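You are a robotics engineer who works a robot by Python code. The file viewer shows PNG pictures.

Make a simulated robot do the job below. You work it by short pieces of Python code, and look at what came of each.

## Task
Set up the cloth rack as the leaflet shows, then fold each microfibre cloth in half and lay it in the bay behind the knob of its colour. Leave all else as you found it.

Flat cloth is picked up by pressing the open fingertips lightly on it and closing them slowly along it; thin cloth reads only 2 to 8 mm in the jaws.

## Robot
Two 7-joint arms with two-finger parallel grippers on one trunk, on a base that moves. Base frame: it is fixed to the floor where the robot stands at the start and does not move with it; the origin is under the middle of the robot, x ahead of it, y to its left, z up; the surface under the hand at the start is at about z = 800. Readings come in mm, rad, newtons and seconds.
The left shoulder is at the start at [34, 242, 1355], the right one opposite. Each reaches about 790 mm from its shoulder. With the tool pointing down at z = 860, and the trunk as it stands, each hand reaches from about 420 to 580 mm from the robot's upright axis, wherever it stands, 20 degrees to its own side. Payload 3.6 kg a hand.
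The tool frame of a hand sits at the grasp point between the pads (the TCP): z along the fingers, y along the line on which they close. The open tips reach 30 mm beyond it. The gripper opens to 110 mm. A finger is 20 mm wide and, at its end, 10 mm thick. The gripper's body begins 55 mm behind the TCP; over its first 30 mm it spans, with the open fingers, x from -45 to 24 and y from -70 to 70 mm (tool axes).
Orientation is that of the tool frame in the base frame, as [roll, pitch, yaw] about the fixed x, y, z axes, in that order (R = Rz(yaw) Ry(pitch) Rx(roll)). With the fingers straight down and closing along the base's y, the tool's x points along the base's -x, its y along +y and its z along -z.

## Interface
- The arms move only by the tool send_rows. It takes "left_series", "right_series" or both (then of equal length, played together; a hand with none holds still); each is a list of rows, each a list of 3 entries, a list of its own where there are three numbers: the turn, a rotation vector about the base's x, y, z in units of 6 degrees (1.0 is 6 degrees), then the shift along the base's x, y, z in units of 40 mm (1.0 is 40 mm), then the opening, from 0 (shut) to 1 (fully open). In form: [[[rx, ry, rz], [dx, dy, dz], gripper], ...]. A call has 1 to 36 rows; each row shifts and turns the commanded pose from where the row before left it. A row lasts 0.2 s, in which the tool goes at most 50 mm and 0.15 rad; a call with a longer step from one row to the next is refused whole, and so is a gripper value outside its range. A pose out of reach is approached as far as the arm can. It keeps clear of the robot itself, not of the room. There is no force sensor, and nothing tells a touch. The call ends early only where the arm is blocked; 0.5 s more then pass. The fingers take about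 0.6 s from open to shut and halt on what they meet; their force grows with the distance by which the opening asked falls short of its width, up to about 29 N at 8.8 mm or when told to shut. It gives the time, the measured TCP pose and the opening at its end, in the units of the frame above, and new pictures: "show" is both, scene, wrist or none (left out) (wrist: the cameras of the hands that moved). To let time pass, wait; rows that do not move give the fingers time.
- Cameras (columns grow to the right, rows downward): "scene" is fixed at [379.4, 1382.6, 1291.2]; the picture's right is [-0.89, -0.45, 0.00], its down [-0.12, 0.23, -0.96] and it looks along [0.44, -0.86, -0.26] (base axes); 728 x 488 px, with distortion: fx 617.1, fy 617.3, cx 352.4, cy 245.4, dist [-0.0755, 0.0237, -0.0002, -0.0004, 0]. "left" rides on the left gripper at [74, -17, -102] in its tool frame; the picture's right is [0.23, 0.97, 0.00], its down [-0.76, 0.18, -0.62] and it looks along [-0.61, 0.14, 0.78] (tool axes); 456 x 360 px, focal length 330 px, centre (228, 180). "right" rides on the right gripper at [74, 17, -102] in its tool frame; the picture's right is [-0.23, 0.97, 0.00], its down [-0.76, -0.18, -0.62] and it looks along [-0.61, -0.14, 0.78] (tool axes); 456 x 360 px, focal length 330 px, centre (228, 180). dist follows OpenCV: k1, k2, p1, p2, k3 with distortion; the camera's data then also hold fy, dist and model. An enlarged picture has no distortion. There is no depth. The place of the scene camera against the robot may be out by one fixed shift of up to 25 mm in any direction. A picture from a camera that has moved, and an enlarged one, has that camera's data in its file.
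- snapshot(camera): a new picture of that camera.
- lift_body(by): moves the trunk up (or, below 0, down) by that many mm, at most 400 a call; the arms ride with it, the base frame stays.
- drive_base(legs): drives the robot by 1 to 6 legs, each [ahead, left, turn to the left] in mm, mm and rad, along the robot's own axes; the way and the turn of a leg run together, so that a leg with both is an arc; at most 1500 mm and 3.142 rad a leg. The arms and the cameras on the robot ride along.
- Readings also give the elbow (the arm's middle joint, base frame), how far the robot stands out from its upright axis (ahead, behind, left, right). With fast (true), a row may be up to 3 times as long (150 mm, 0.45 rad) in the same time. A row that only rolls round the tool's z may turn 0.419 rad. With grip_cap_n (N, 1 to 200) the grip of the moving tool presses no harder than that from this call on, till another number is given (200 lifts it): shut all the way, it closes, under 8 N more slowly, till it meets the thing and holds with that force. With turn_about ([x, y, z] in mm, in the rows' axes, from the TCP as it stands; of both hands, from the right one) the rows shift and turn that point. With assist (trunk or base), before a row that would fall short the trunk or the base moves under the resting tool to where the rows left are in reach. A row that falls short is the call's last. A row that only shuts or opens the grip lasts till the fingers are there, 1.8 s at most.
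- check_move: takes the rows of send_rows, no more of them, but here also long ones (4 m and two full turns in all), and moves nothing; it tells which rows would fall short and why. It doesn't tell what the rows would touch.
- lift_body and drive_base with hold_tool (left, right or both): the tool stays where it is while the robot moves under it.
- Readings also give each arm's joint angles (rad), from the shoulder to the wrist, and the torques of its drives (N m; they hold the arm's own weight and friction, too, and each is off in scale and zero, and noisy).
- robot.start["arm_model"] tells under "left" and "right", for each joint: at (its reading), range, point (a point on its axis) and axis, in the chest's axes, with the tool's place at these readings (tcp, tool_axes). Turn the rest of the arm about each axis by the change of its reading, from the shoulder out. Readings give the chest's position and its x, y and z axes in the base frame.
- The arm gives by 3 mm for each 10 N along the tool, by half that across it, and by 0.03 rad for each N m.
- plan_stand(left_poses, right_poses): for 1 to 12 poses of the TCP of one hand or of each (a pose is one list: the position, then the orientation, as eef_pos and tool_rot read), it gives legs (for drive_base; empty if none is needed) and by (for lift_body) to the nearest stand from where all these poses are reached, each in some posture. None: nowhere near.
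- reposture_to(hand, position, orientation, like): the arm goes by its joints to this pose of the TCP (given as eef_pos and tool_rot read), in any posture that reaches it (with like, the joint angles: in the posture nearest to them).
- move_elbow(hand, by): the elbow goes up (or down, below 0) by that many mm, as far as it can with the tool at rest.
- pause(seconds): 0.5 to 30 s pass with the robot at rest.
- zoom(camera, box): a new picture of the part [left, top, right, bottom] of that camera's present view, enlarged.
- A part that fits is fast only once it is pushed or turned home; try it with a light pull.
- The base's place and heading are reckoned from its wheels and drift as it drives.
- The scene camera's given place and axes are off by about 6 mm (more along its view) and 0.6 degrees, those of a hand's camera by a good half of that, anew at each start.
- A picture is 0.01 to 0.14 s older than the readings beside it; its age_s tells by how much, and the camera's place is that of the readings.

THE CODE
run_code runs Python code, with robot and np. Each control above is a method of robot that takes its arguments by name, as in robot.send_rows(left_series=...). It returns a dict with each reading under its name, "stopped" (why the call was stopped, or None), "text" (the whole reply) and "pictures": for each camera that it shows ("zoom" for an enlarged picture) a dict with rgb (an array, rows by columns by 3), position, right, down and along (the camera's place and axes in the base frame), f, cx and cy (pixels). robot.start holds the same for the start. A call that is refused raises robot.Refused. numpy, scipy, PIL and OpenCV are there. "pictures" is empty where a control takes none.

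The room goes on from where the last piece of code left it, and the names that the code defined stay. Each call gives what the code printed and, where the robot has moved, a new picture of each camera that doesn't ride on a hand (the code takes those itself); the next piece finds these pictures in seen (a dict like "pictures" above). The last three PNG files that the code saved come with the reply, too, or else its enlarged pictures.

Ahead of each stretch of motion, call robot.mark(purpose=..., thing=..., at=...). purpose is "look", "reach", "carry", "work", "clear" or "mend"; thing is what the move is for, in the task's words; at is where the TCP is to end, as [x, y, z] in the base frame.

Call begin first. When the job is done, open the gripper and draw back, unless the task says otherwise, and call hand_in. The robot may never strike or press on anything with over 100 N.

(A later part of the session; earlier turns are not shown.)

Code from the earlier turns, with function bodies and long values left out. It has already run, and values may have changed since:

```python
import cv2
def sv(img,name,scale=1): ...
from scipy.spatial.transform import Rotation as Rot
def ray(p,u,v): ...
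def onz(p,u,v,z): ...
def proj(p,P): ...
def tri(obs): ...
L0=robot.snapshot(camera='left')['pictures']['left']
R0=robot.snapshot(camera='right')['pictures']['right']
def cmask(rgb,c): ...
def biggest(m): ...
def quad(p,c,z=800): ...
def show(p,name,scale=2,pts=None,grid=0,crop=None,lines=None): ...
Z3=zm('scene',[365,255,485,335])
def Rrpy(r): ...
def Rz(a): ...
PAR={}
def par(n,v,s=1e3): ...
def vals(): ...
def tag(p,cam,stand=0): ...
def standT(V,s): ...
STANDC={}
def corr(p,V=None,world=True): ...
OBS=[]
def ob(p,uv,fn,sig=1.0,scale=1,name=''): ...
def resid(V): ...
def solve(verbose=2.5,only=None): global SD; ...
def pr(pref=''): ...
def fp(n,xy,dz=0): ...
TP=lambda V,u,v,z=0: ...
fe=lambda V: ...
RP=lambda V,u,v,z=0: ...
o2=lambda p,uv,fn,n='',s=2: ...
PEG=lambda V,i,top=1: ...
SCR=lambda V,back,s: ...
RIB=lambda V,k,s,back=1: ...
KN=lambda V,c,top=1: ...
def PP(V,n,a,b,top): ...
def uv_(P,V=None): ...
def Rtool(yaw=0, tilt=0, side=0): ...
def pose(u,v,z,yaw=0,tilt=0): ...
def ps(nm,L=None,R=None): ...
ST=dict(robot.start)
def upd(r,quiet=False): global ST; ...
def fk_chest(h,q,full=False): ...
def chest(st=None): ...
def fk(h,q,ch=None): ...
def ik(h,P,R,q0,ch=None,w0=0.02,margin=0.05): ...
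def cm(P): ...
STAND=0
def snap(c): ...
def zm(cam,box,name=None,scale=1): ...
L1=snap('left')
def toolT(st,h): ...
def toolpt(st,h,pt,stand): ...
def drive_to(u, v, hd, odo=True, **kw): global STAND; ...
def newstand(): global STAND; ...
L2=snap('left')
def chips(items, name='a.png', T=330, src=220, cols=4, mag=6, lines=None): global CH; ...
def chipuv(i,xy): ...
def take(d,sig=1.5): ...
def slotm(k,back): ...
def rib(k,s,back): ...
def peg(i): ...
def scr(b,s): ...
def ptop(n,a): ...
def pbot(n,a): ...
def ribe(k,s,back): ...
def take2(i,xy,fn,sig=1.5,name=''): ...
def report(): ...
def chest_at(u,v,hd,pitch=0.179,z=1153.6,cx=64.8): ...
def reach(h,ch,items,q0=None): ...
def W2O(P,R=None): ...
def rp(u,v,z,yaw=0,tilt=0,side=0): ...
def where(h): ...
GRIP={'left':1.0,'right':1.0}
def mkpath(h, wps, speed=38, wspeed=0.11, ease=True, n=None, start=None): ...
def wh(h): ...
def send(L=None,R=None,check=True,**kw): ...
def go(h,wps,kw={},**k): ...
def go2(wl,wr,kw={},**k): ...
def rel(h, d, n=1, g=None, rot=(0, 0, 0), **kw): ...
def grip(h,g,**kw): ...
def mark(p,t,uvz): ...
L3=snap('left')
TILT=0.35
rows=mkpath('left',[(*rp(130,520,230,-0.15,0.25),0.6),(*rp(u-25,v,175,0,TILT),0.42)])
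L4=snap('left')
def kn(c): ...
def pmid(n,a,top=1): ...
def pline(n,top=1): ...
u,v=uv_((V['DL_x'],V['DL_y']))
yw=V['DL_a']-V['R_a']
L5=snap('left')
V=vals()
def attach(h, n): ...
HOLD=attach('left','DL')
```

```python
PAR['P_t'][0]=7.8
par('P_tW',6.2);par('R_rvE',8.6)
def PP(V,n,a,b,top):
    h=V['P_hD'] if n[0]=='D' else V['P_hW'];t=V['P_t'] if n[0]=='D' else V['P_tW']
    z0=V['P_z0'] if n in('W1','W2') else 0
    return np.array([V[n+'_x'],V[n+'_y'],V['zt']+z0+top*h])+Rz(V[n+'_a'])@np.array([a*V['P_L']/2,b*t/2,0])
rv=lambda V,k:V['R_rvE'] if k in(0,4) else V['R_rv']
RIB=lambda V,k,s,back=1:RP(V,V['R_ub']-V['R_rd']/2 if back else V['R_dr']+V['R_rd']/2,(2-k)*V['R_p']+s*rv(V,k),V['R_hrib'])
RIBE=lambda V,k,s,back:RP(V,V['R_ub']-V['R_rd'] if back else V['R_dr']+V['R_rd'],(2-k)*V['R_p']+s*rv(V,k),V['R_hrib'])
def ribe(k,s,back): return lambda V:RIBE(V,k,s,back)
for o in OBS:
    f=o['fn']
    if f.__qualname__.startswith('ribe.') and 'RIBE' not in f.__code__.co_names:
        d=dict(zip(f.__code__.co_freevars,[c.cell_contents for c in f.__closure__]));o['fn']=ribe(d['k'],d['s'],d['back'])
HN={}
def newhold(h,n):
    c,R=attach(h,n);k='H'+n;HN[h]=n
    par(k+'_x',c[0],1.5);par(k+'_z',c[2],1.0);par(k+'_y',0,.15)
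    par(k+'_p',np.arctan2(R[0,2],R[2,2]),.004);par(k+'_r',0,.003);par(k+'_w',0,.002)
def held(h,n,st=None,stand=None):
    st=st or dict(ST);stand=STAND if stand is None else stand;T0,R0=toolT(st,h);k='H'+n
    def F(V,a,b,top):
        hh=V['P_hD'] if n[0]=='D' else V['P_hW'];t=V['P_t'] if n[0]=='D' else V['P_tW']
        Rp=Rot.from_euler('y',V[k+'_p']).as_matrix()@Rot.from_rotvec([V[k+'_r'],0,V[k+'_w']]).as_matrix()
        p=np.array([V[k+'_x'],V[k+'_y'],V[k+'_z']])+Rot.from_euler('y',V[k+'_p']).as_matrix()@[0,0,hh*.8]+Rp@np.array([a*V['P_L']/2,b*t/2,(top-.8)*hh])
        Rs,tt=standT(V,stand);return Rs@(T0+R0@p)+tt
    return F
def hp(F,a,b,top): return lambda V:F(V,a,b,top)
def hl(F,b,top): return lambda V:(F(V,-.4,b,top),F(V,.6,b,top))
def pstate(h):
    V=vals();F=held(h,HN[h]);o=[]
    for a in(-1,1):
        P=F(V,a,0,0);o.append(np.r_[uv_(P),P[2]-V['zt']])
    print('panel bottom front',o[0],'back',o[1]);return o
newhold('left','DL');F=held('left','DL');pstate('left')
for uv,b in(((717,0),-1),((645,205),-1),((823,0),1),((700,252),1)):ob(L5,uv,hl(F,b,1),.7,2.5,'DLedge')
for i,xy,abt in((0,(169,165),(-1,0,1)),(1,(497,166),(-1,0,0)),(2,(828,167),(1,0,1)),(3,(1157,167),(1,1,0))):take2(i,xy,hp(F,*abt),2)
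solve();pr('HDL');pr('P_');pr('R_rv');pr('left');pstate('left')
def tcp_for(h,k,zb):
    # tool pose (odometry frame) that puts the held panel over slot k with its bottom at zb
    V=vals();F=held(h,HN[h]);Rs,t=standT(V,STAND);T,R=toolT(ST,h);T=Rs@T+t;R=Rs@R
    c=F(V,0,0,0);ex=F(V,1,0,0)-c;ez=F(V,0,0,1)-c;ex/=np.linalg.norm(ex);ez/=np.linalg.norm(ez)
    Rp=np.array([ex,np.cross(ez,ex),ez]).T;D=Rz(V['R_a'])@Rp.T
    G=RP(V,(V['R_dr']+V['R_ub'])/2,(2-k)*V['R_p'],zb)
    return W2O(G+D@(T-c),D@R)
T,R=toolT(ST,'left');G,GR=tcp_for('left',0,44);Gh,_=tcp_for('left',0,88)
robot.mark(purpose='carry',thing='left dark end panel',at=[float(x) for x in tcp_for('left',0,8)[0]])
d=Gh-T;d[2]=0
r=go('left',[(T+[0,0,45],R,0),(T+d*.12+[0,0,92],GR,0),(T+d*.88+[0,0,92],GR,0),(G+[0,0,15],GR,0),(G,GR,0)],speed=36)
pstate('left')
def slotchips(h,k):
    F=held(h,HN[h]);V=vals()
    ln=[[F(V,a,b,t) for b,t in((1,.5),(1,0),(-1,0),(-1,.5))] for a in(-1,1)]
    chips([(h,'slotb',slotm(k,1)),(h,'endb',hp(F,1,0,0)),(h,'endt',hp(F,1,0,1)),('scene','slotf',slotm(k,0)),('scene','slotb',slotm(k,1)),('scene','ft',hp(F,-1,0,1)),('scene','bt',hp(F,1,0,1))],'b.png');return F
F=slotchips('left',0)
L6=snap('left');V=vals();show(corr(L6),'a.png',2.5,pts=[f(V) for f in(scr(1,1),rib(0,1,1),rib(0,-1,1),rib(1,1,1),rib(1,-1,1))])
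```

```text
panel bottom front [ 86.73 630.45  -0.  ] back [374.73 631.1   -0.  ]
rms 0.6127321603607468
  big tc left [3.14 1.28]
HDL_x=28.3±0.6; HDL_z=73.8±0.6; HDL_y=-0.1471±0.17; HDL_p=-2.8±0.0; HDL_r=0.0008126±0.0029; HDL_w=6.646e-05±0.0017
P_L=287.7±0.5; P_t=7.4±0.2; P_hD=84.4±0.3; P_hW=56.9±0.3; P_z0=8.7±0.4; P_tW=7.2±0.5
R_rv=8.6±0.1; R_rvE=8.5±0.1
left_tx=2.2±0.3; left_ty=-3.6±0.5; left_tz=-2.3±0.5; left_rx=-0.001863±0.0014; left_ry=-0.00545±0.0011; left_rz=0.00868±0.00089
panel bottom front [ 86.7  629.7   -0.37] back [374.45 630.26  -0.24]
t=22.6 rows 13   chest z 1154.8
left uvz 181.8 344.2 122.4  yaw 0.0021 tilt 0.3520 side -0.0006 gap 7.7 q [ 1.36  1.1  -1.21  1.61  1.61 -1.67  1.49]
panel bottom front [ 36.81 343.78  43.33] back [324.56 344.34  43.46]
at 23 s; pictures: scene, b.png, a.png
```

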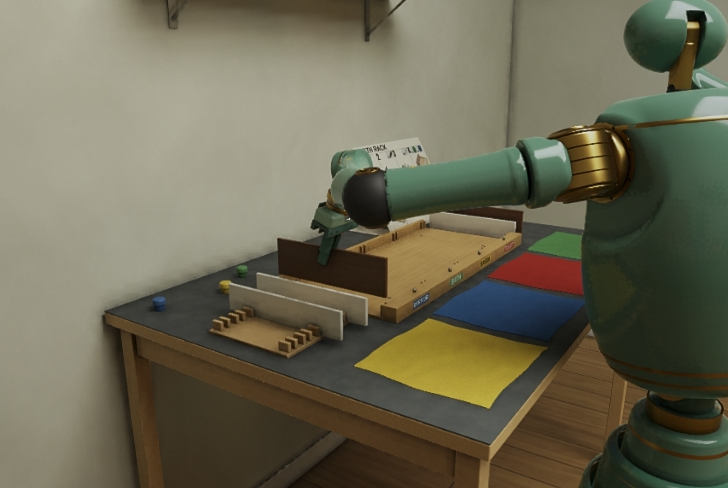

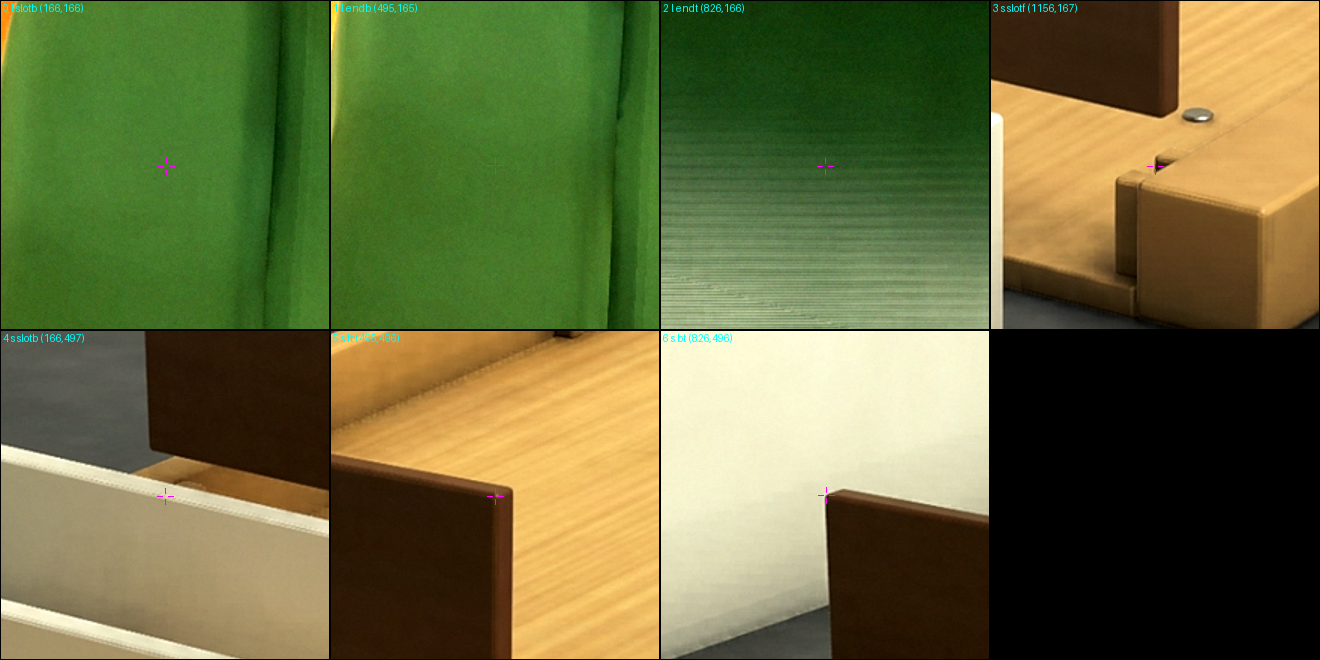

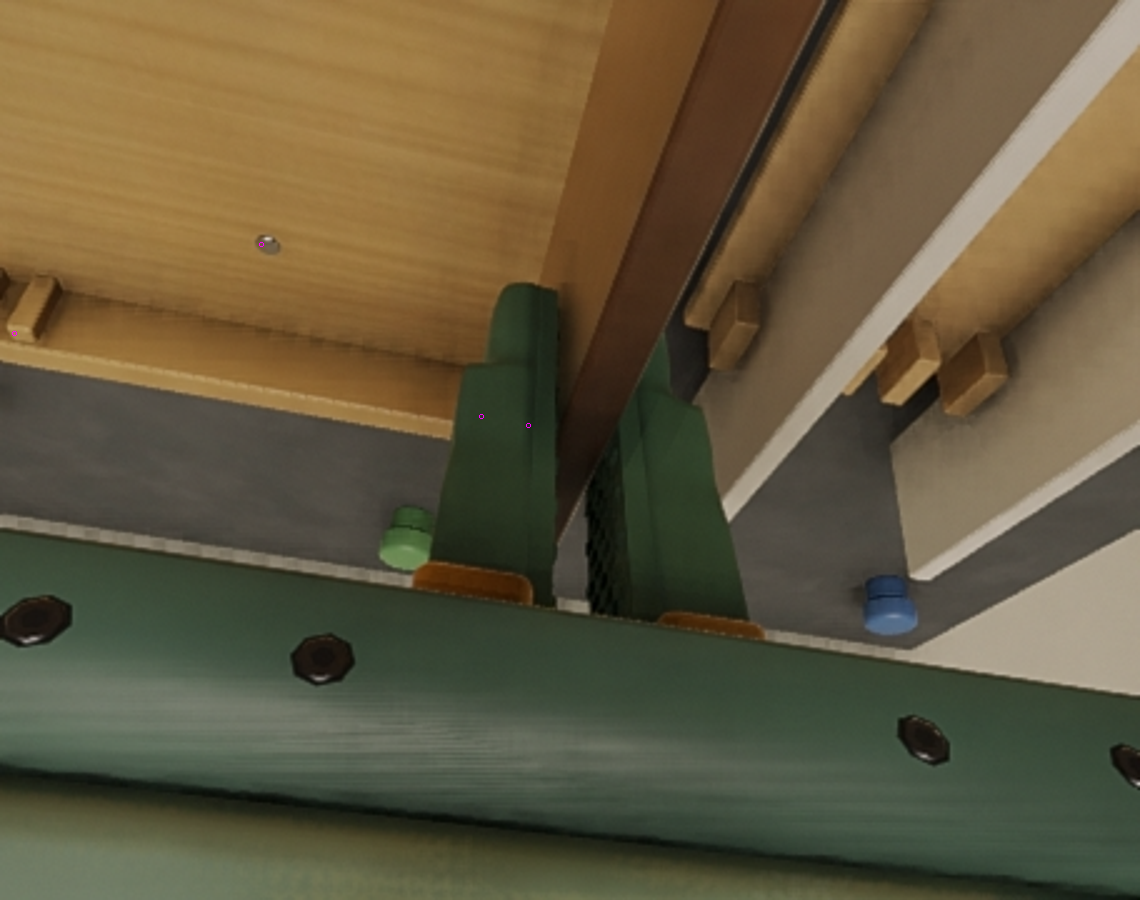

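```python
def standT(V,s):
    if s==0 or ('s%d_x'%s) not in V: return np.eye(3),np.zeros(3)
    k='s%d_'%s;R=Rz(V[k+'a']);c=STANDC[s]
    if k+'z' in V: R=Rot.from_rotvec([V[k+'p'],V[k+'q'],0]).as_matrix()@R
    return R, c+np.array([V[k+'x'],V[k+'y'],V.get(k+'z',0)])-R@c
def substand(h,sx=1.5,sa=.003):
    global STAND
    V=vals();R,t=standT(V,STAND);STAND=max(STANDC)+1;c=np.array(ST[h+'_eef_pos']);STANDC[STAND]=c
    w=R@c+t-c;k='s%d_'%STAND
    par(k+'x',w[0],sx);par(k+'y',w[1],sx);par(k+'a',np.arctan2(R[1,0],R[0,0]),sa);par(k+'z',0,.6);par(k+'p',0,.0015);par(k+'q',0,.0015)
    return [k+x for x in'xyazpq']
def newstand():
    global STAND
    V=vals();R,t=standT(V,STAND)
    STAND=max([0]+list(STANDC))+1
    c=np.array(list(ST['robot x, y, heading'][:2])+[0.]);STANDC[STAND]=c
    c8=c+[0,0,850];w=R@c8+t-c8
    par('s%d_x'%STAND,w[0],10);par('s%d_y'%STAND,w[1],10);par('s%d_a'%STAND,np.arctan2(R[1,0],R[0,0]),.02)
loc=substand('left');F=held('left','DL')
def rpt(u,v,z): return lambda V:RP(V,u,v,z)
def railb(v,back=1): return lambda V:RP(V,V['R_ub']+back*V['R_tb'],v,V['R_hr'])
chips([('left','scrBL',scr(1,1)),('left','rib1+',ribe(1,1,1)),('left','W1b',ptop('W1',1)),('left','railback',railb(300)),('left','botedge',hp(F,-.1,-1,0)),('left','botedge2',hp(F,.35,-1,0)),('left','green',kn('green')),('left','blue',kn('blue')),
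 ('scene','fb',hp(F,-1,0,0)),('scene','bb',hp(F,1,1,0)),('scene','ft',hp(F,-1,0,1)),('scene','bt',hp(F,1,0,1))],'b.png')
```

```text
at 23 s; pictures: b.png
```

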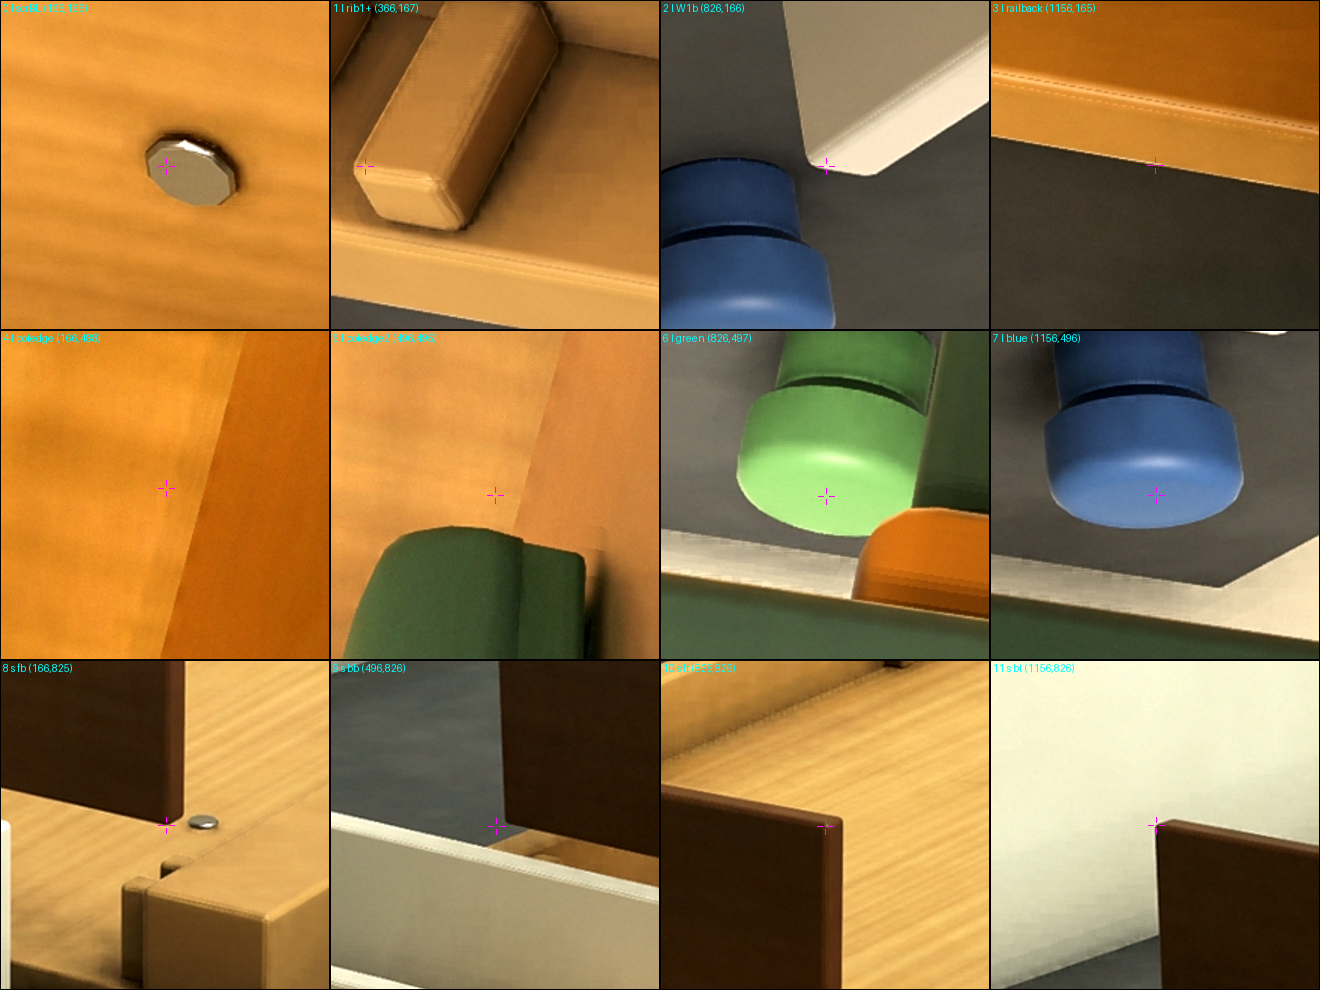

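```python
take({0:(192,175),1:(397,176),2:(841,170),6:(832,500,5),7:(1146,493,5),8:(174,820),9:(506,823),10:(832,823),11:(1164,823)})
railL=lambda back:(lambda V:(RP(V,V['R_ub']+back*V['R_tb'],200,V['R_hr']),RP(V,V['R_ub']+back*V['R_tb'],330,V['R_hr'])))
take2(3,(1156,165),railL(1),2);take2(4,(205,488),hl(F,-1,0));take2(5,(521,496),hl(F,-1,0))
import time;t0=time.time()
solve(2.0);print(time.time()-t0);pr('HDL');pr('P_');pr('left');pr('s2');pr('s3');pr('R_');pstate('left');V=vals();print(2*V['R_p'])
```

```text
rms 0.639007549484658
  big tc left [3.28 1.23]
  big peg0 left [-1.52  1.64]
  big tipL+ scene [ 7.14 -0.36]
  big DLedge left [2.15 0.  ]
  big botedge left [-3.06  0.  ]
7.2197511196136475
HDL_x=28.7±0.5; HDL_z=73.3±0.5; HDL_y=-0.09383±0.15; HDL_p=-2.8±0.0; HDL_r=0.01915±0.0027; HDL_w=0.0007041±0.0015
P_L=287.9±0.4; P_t=7.1±0.2; P_hD=84.3±0.3; P_hW=57.0±0.3; P_z0=8.8±0.4; P_tW=7.2±0.5
left_tx=1.9±0.3; left_ty=-3.7±0.5; left_tz=-2.3±0.5; left_rx=-0.002123±0.0013; left_ry=-0.005407±0.001; left_rz=0.008533±0.00082
s2_x=0.931±0.58; s2_y=-0.5505±1.2; s2_a=-0.00139±0.0014
s3_x=-0.1805±0.69; s3_y=-3.3±1.0; s3_a=-0.002394±0.0019; s3_z=0.3649±0.28; s3_p=-7.076e-05±0.0012; s3_q=0.0004568±0.0012
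R_x=784.7±0.8; R_y=-40.8±1.1; R_W=717.8±1.2; R_dr=33.9±0.5; R_hr=34.2±0.4; R_hf=7.9±0.3; R_p=172.1±0.2; R_up=16.7±0.5; R_hp=8.4±0.4; R_ub=323.9±0.6; R_tb=10.8±0.7; R_su1=79.1±0.5; R_su2=279.5±0.6; R_sv=258.0±0.3; R_hrib=31.5±0.3; R_rv=8.6±0.1; R_a=-0.1329±0.0013; R_rd=7.7±0.3; R_rvE=8.5±0.1
panel bottom front [ 35.4  343.51  44.46] back [323.28 343.93  44.24]
344.2985120511888
at 23 s; pictures: none, as the robot has not moved
```

```python
V=vals();V0=dict(V);V0['HDL_r']=0
def edges(F,V): return [[F(V,a,b,t) for a in(-.45,0,.4,.8)] for b,t in((-1,0),(-1,1),(1,1))]
FD=lambda V,a,b,t:PP(V,'DL',a,b,t)
show(corr(L4),'a.png',5,crop=(170,0,300,200),lines=edges(FD,V))
za=zm('left',[190,0,350,126]);show(corr(za),'b.png',2.5,lines=edges(F,V0))
zs=zm('scene',[270,228,400,315]);show(corr(zs),'c.png',2,lines=[[F(V0,a,b,t) for a,b,t in((1,1,0),(1,1,1),(-1,1,1),(-1,1,0),(-1,-1,0),(-1,-1,1))]])
```

```text
at 23 s; pictures: a.png, b.png, c.png
```

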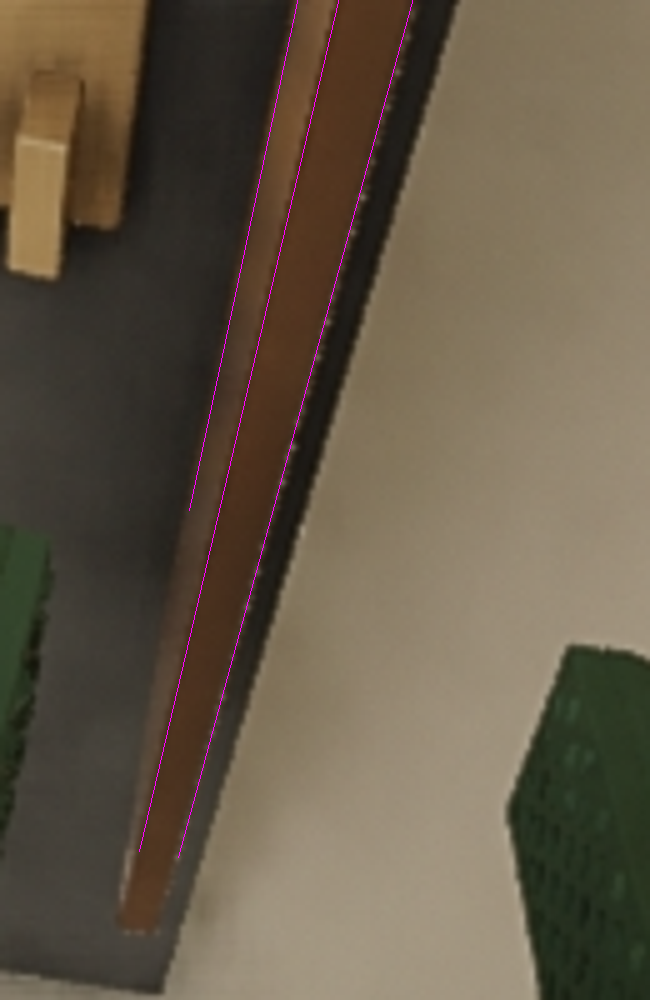

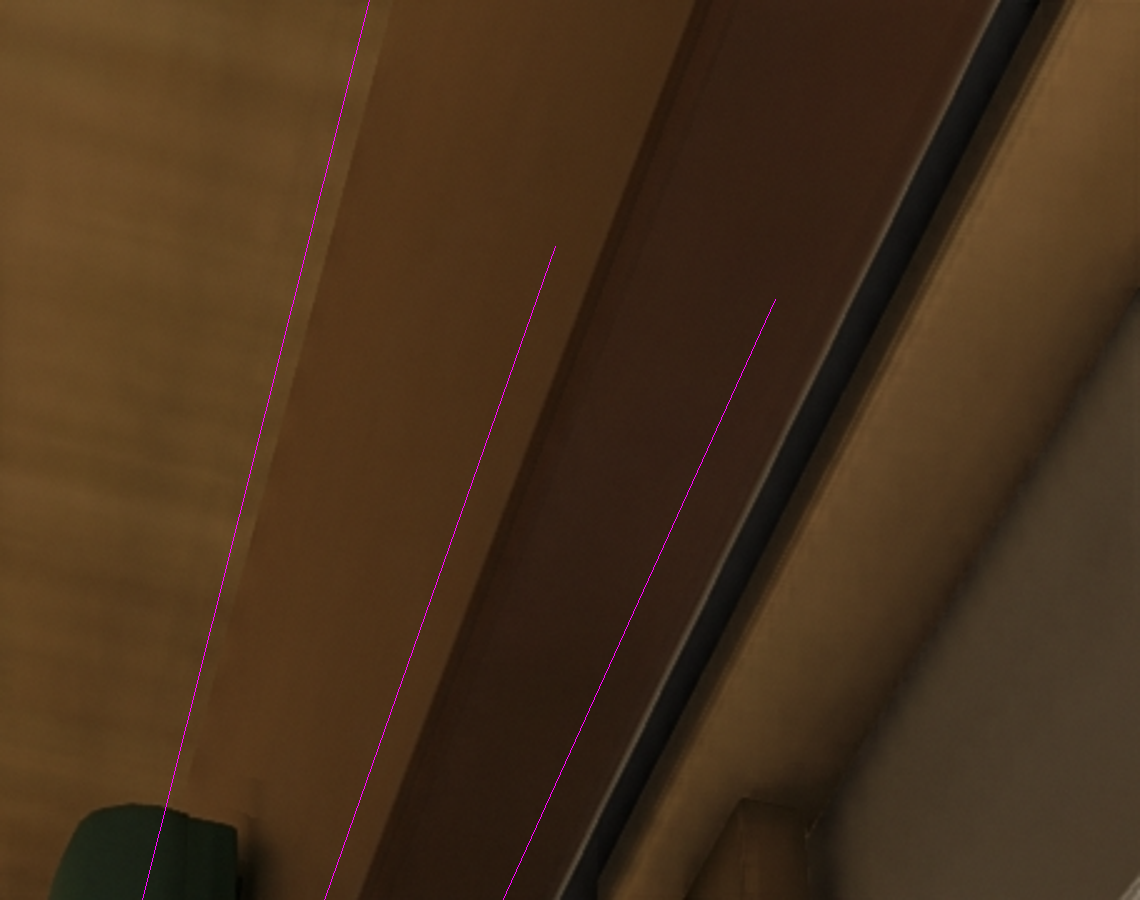

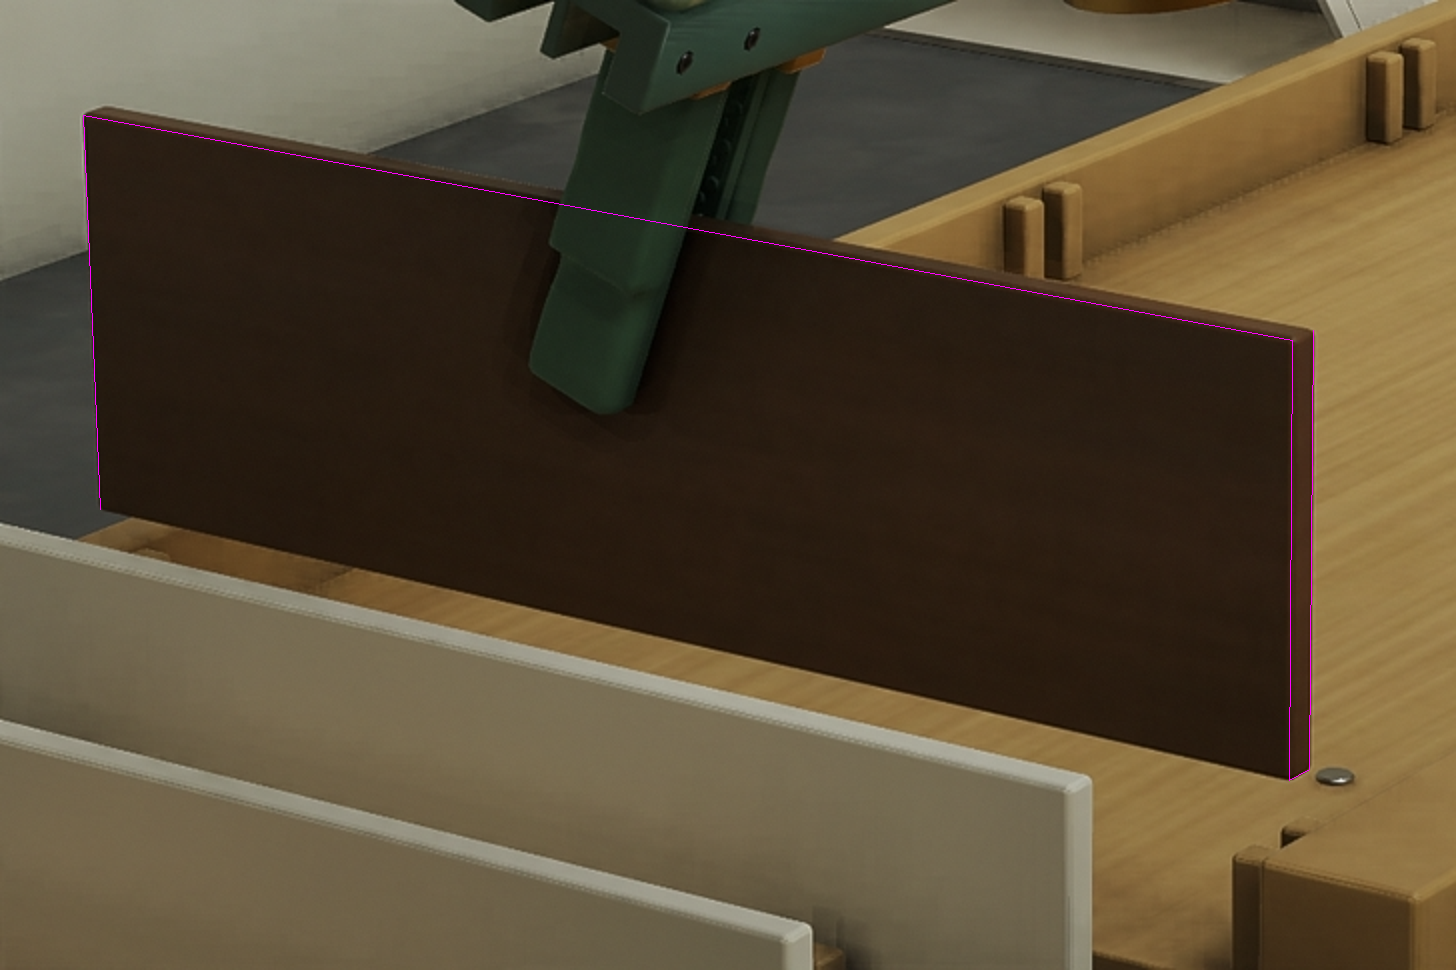

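```python
r=robot.snapshot(camera='left');print(r.keys());print(r['text'][:600])
print(ST['left_eef_pos'],ST['left_tool_rot'],ST['robot x, y, heading'])
for nm,p in(('L0',L0),('L1',L1),('L2',L2),('L3',L3),('L4',L4),('L5',L5),('L6',L6),('za',za),('now',r['pictures']['left'])):
    st=p.get('st',robot.start if nm=='L0' else ST);T,R=toolT(st,'left')
    B=np.array([p['right'],p['down'],p['along']]).T
    print(nm,R.T@(p['position']-T),np.round((R.T@B)[:,2],4).tolist(),np.round((R.T@B)[:,0],4).tolist(),p['position'],p['age_s'])
```

```text
dict_keys(['stopped', 'text', 'taken', 'pictures'])
taken
[1009.7, 278.1, 921.5] [-3.141, 0.352, 3.012] [293.0, 252.3, -0.612]
L0 [  73.21  -18.   -103.84] [-0.6066, 0.1405, 0.7825] [0.2258, 0.9741, 0.0002] [ 273.2  -43.4 1077.1] 0.026
L1 [  73.89  -16.28 -101.74] [-0.6082, 0.1407, 0.7812] [0.2256, 0.9743, 0.0001] [ 396.6  303.7 1162.3] 0.041
L2 [  73.08  -17.94 -102.13] [-0.6073, 0.141, 0.782] [0.2255, 0.9742, -0.0006] [ 735.1  380.9 1162.4] 0.036
L3 [  75.41  -16.85 -104.08] [-0.6076, 0.1397, 0.7819] [0.2258, 0.9742, 0.0015] [ 793.5  272.  1163.3] 0.054
L4 [  72.19  -18.25 -103.12] [-0.6061, 0.141, 0.7828] [0.2267, 0.974, 0.0] [ 965.6  556.3 1045.8] 0.025
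L5 [  73.27  -18.92 -101.37] [-0.6069, 0.1424, 0.7819] [0.2271, 0.9739, -0.001] [991.4 549.7 947.7] 0.042
L6 [  73.3   -17.54 -104.15] [-0.6058, 0.1438, 0.7826] [0.2297, 0.9733, -0.001] [903.6 274.3 994. ] 0.027
za [  73.3   -17.54 -104.15] [-0.6058, 0.1438, 0.7826] [0.2297, 0.9733, -0.001] [903.6 274.3 994. ] 0.027
now [  73.3   -17.54 -104.15] [-0.6058, 0.1438, 0.7826] [0.2297, 0.9733, -0.001] [903.6 274.3 994. ] 0.027
at 23 s; pictures: none, as the robot has not moved
```

```python
def _mk(s):
    al=np.array([-0.607,0.141*s,0.782]);al/=np.linalg.norm(al);ri=np.array([0.2257*s,0.9742,0]);ri-=al*(ri@al);ri/=np.linalg.norm(ri)
    return np.array([74,-17.*s,-102]),np.array([ri,np.cross(al,ri),al]).T
MOUNT={'left':_mk(1),'right':_mk(-1)}
VIEWS={}
def viewid(p):
    if 'view' not in p:
        key=(p['cam'],p['stand'],*np.round(p['position'],1))
        if key not in VIEWS:
            k='v%d_'%len(VIEWS);VIEWS[key]=k
            for a in'xyz':par(k+a,0,.9)
            for a in'pqr':par(k+a,0,.0012)
        p['view']=VIEWS[key]
        B=np.array([p['right'],p['down'],p['along']],float).T;U,_,Vt=np.linalg.svd(B);p['B']=U@Vt
    return p['view']
def rv2m(x,y,z): return cv2.Rodrigues(np.array([x,y,z],float))[0]
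def viewpose(p,V):
    if p['cam']=='scene':
        if 'B' not in p:
            B=np.array([p['right'],p['down'],p['along']],float).T;U,_,Vt=np.linalg.svd(B);p['B']=U@Vt
        return np.array(p['position'],float),p['B']
    k=viewid(p);g=lambda a:V.get(k+a,0)
    R,t=standT(V,p['stand'])
    return R@(p['position']+np.array([g('x'),g('y'),g('z')]))+t, R@rv2m(g('p'),g('q'),g('r'))@p['B']
def corr(p,V=None):
    V=V or vals();c=p['cam'];pos,B=viewpose(p,V)
    pos=pos+B@np.array([V[c+'_tx'],V[c+'_ty'],V[c+'_tz']]);B=B@rv2m(V[c+'_rx'],V[c+'_ry'],V[c+'_rz'])
    q=dict(p);q.update(position=pos,right=B[:,0],down=B[:,1],along=B[:,2]);return q
def vtool(p,V):
    pos,B=viewpose(p,V);pn,Bn=MOUNT[p['cam']];R=B@Bn.T;return pos-R@pn,R
def vpt(p,pt):
    def fn(V):
        T,R=vtool(p,V);return T+R@np.array(pt,float)
    return fn
def held(h,n,p=None):
    p=p or snap(h);k='H'+n;viewid(p)
    def F(V,a,b,top):
        hh=V['P_hD'] if n[0]=='D' else V['P_hW'];t=V['P_t'] if n[0]=='D' else V['P_tW']
        Ry=rv2m(0,V[k+'_p'],0);Rp=Ry@rv2m(V[k+'_r'],0,V[k+'_w'])
        q=np.array([V[k+'_x'],V[k+'_y'],V[k+'_z']])+Ry@[0,0,hh*.8]+Rp@np.array([a*V['P_L']/2,b*t/2,(top-.8)*hh])
        T,R=vtool(p,V);return T+R@q
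    return F
# rebuild the observations that used the noisy tool reading
keep=[]
for o in OBS:
    if o['p'].get('stand')==3:o['p']['stand']=2
    if o['name'] in('tip','DLedge','botedge','botedge2','DLf','DLfb','DLb','DLbb','fb','bb','ft','bt') and not(o['name']=='DLb' and o['p']['cam']=='left'):
        f=o['fn'];fv=dict(zip(f.__code__.co_freevars,[c.cell_contents for c in (f.__closure__ or [])]))
        if o['name']=='tip':continue
        Fn=held('left','DL',L5 if o['name'] in('DLedge','DLf','DLfb','DLb','DLbb') else L6)
        o['fn']=hl(Fn,fv['b'],fv['top']) if 'a' not in fv else hp(Fn,fv['a'],fv['b'],fv['top'])
    if o['name'].startswith('tipL'):o['sig']=7
    keep.append(o)
OBS[:]=keep;STAND=2
for k in[k for k in PAR if k.startswith('s3_')]:del PAR[k]
del STANDC[3]
for p,g,uvs in((L0,54.9,[(319,275),(319,388),(1043,425),(995,522)]),(R0,55,[(338,408),(391,510),(1126,234),(1121,362)])):
    for uv,d in zip(uvs,([10,-g,30],[-10,-g,30],[10,g,30],[-10,g,30])): ob(p,uv,vpt(p,d),1.5,3,'tip')
for o in OBS:
    if o['p']['cam']!='scene':viewid(o['p'])
for a in'xz':PAR['HDL_'+a][2]=2.5
PAR['HDL_r'][0]=0
t0=time.time();solve(2.0);print(time.time()-t0);pr('HDL');pr('P_');pr('left');pr('right');pr('s2');pr('R_');pr('zt');pr(L6['view']);pstate('left');V=vals();print(2*V['R_p'])
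```

```text
rms 0.5194631882772682
  big tc left [2.01 1.33]
  big peg0 left [-1.28  1.68]
12.048291206359863
HDL_x=28.7±0.6; HDL_z=74.1±0.8; HDL_y=0.0267±0.14; HDL_p=-2.8±0.0; HDL_r=0.002654±0.0022; HDL_w=-0.0006679±0.0016
P_L=287.5±0.7; P_t=7.5±0.2; P_hD=84.1±0.3; P_hW=56.8±0.4; P_z0=8.9±0.4; P_tW=7.1±0.5
left_tx=-0.3581±0.3; left_ty=-2.8±0.5; left_tz=-2.0±0.7; left_rx=-0.001533±0.0017; left_ry=-0.001473±0.0015; left_rz=0.006779±0.0013
right_tx=-5.8±0.6; right_ty=-0.9366±0.62; right_tz=8.6±0.8; right_rx=-0.002929±0.0032; right_ry=0.001855±0.0032; right_rz=0.006991±0.0022
s2_x=-0.6193±1.5; s2_y=0.993±1.9; s2_a=-0.003722±0.0022
R_x=784.9±1.2; R_y=-41.3±1.4; R_W=716.9±1.5; R_dr=33.8±0.5; R_hr=34.2±0.4; R_hf=8.0±0.3; R_p=171.8±0.3; R_up=16.6±0.5; R_hp=8.4±0.4; R_ub=323.4±0.8; R_tb=10.8±0.7; R_su1=78.9±0.5; R_su2=279.0±0.8; R_sv=257.6±0.5; R_hrib=31.5±0.4; R_rv=8.6±0.1; R_a=-0.1313±0.002; R_rd=7.6±0.3; R_rvE=8.5±0.1
zt=799.0±0.7
v1_x=-0.8777±0.64; v1_y=-0.6437±0.68; v1_z=-0.3178±0.5; v1_p=-0.00014±0.001; v1_q=4.906e-05±0.001; v1_r=-0.0009023±0.0011
panel bottom front [ 34.54 343.34  45.02] back [322.05 343.36  44.78]
343.60780803147645
at 23 s; pictures: none, as the robot has not moved
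```

```python
def force(h,base):
    q=ST[h+'_joint angles'];c,Rc=chest();T,R,pts,axs=fk_chest(h,q,True)
    J=np.vstack([np.cross(axs,T-pts).T/1000,axs.T]);dt=np.array(ST[h+'_joint torques'])-np.array(base)
    w=np.array([1,1,1,1,4,4,4.]);A=J[:3].T*w[:,None]
    Fv=np.linalg.lstsq(A,dt*w,rcond=None)[0];Fv=Rz(-PAR['R_a'][0])@Rc@Fv
    print('   push (u,v,z) N',Fv.round(1),'dtau',dt.round(2));return Fv
def down(h,steps,d0=(0,0),g=None,**kw):
    Rs,_=standT(vals(),STAND);M=Rs.T@Rz(PAR['R_a'][0]);rows=[]
    for i,s in enumerate(steps):
        d=M@np.array([*(d0 if i==0 else(0,0)),-s],float);rows.append([[0.,0.,0.],[float(x) for x in d/40],GRIP[h] if g is None else g])
    return send(**{'L' if h=='left' else 'R':rows},**kw)
tb=ST['left_joint torques']
r=down('left',[5,5,5,5],(0.3,0.3));force('left',tb);pstate('left')
zs=zm('scene',[270,240,400,327]);sv(zs['rgb'],'a.png',1.6)
```

```text
t=23.9 rows 4   chest z 1154.9
left uvz 183.2 344.8 105.1  yaw -0.0000 tilt 0.3470 side -0.0016 gap 7.7 q [ 1.33  1.08 -1.21  1.58  1.58 -1.62  1.46]
   push (u,v,z) N [-4.5 -0.6 -4.5] dtau [-3.06 -1.08 -2.44  1.14  0.91  0.    0.03]
panel bottom front [ 36.7  343.31  26.81] back [324.22 343.47  25.97]
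at 24 s; pictures: scene, a.png
```

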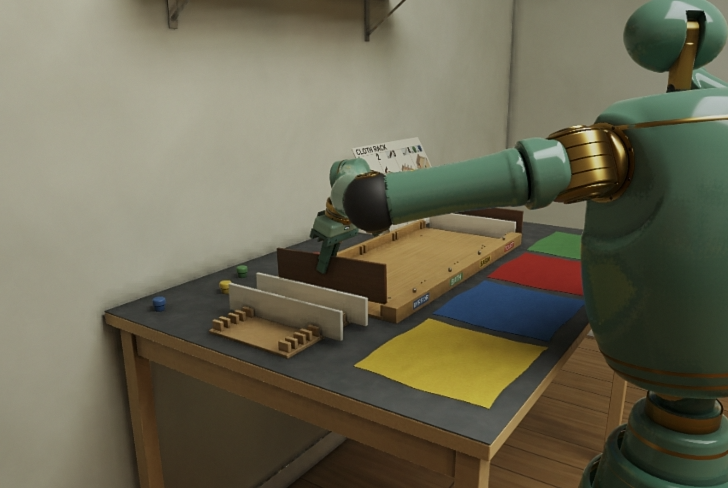

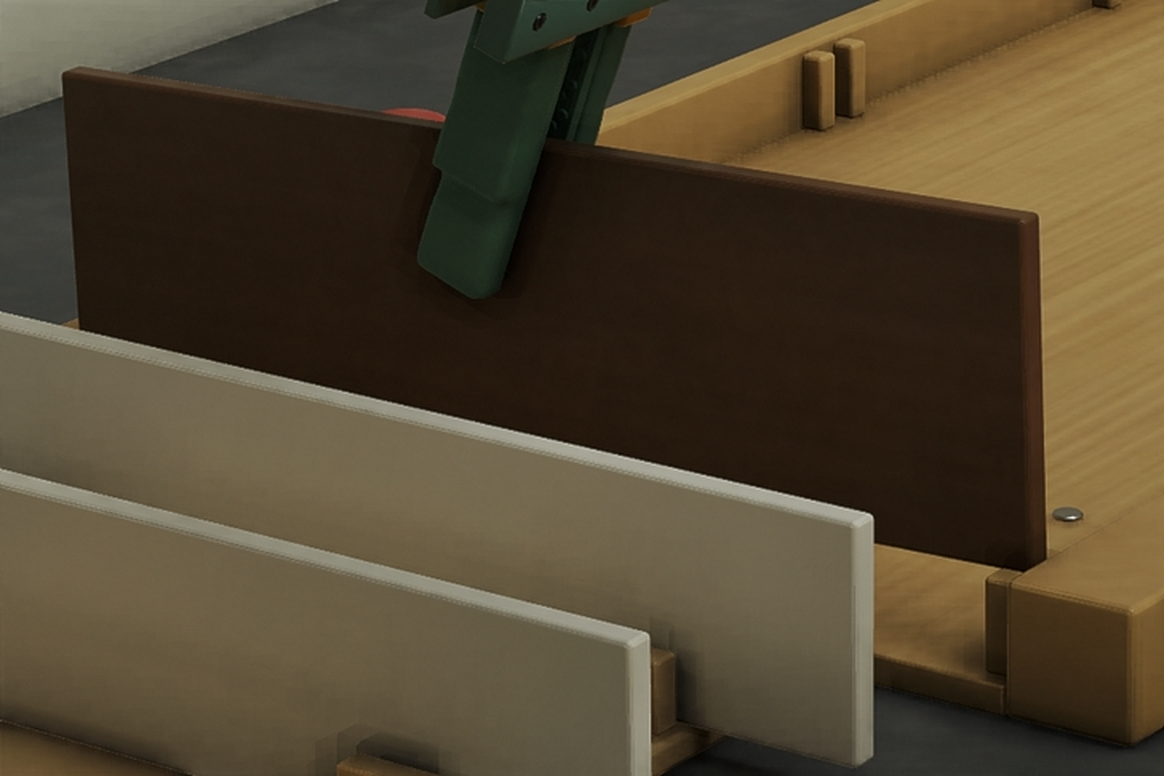

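```python
L7=snap('left');F=held('left','DL',L7);V=vals()
chips([('scene','fb',hp(F,-1,0,0)),('scene','ft',hp(F,-1,0,1)),('scene','bt',hp(F,1,0,1)),('scene','bb',hp(F,1,1,.2)),('left','scrBL',scr(1,1)),('left','rib1+',ribe(1,1,1)),('left','botedge',hp(F,-.1,-1,0)),('left','botedge2',hp(F,.35,-1,0))],'b.png')
zs=zm('scene',[374,292,398,308]);sv(zs['rgb'],'a.png',1.5)
show(corr(L7),'c.png',2,lines=edges(F,V))
```

```text
at 24 s; pictures: b.png, a.png, c.png
```

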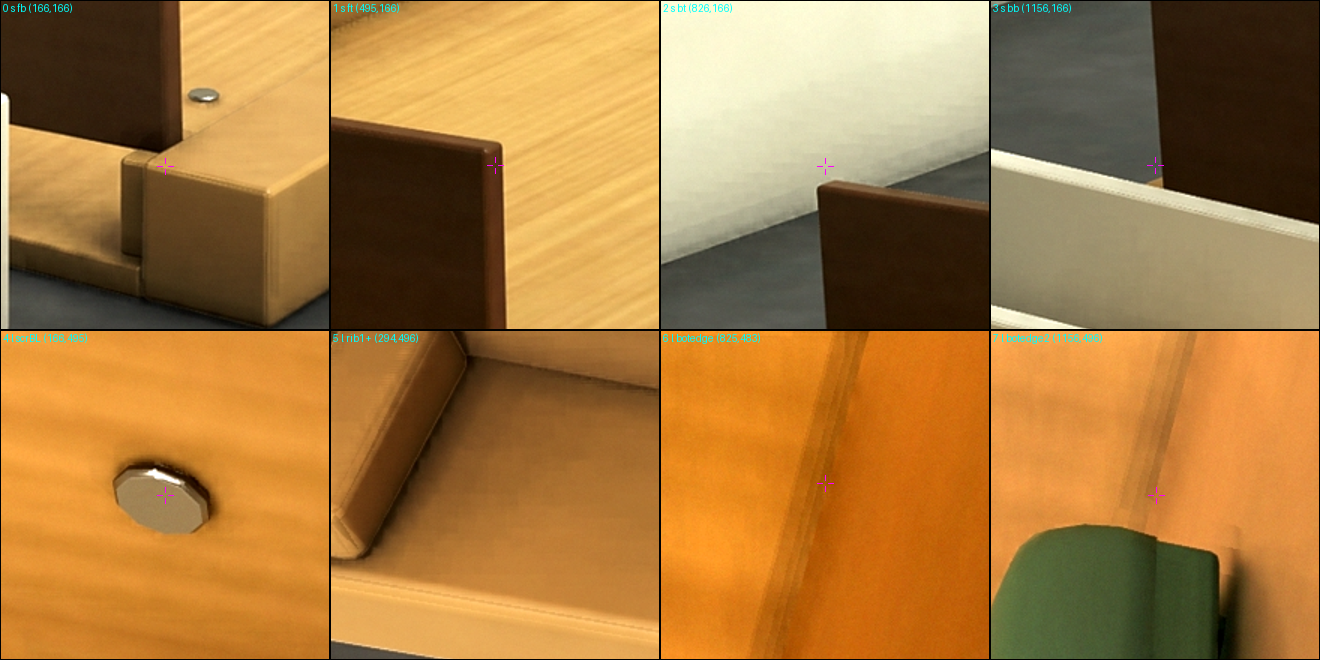

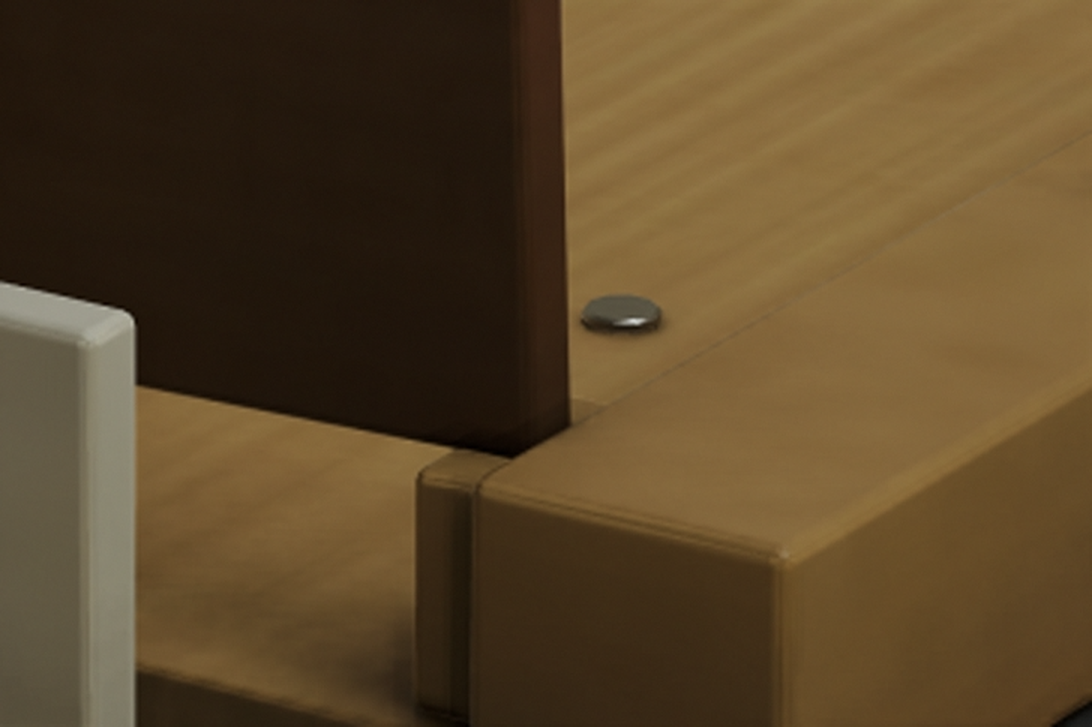

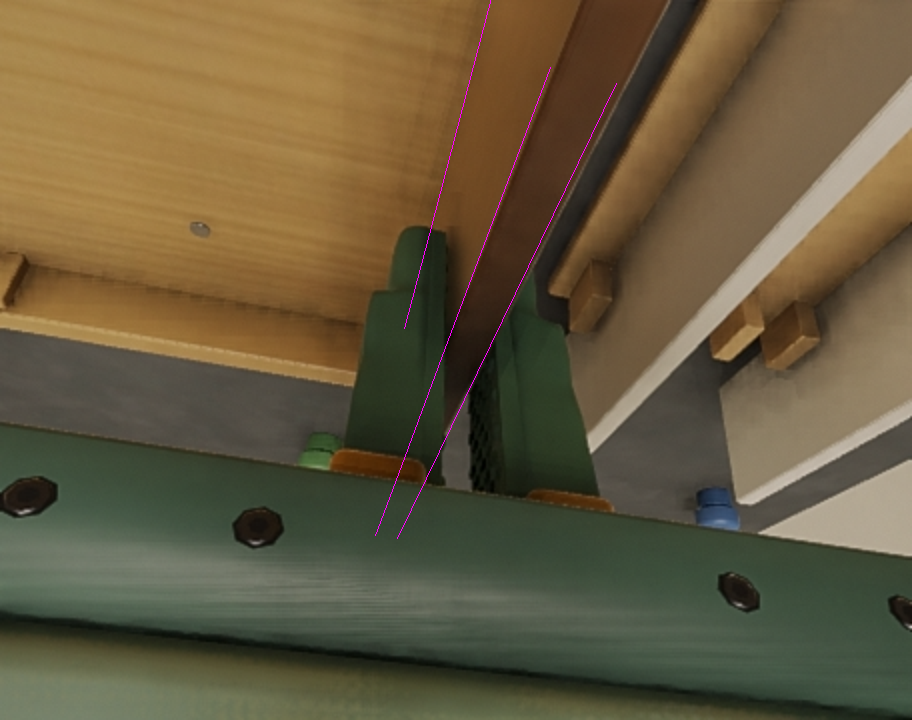

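```python
take({4:(162,505)})
HN['left']='DL2'
for a in'xyzprw':
    v=PAR['HDL_'+a];PAR['HDL2_'+a]=[v[0],v[0],dict(x=3,y=.15,z=2,p=.05,r=.003,w=.002)[a]]
F=held('left','DL2',L7)
take2(1,(492,146),hp(F,-1,0,1));take2(2,(826,184),hp(F,1,0,1))
vl=lambda F,a,b:(lambda V:(F(V,a,b,0),F(V,a,b,1)))
take2(3,(1158,100),vl(F,1,1));take2(0,(181,60),vl(F,-1,-1))
solve(2.0,only=[k for k in PAR if k.startswith('HDL2') or k.startswith(L7['view'])]);pr('HDL2');pstate('left');V=vals()
def ribbox(k,s,back,w=7.7):
    V=vals();u0,u1=(V['R_ub'],V['R_ub']-V['R_rd']) if back else (V['R_dr'],V['R_dr']+V['R_rd']);v=(2-k)*V['R_p']+s*rv(V,k)
    return [RP(V,u,v+d*w/2,V['R_hrib']) for u,d in((u0,1),(u1,1),(u1,-1),(u0,-1),(u0,1))]
zs=zm('scene',[366,286,406,313]);print(zs['f'])
show(corr(zs),'a.png',3,crop=(150,150,550,420),lines=[ribbox(0,1,0),ribbox(0,-1,0),[F(V,a,b,t) for a,b,t in((-.7,1,0),(-1,1,0),(-1,-1,0),(-1,-1,.3))]])
show(corr(zs),'b.png',3,crop=(150,150,550,420))
show(corr(Z3),'c.png',8,crop=(60,250,200,350),lines=[ribbox(0,1,0),ribbox(0,-1,0)])
```

```text
rms 0.5145015881332027
  big tc left [2.01 1.33]
  big peg0 left [-1.28  1.68]
HDL2_x=30.2±0.6; HDL2_y=0.01576±0.15; HDL2_z=73.0±0.8; HDL2_p=-2.8±0.0; HDL2_r=0.002363±0.003; HDL2_w=-0.001415±0.0018
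panel bottom front [ 34.38 343.62  31.56] back [321.71 343.49  21.21]
9196.2
at 24 s; pictures: a.png, b.png, c.png
```

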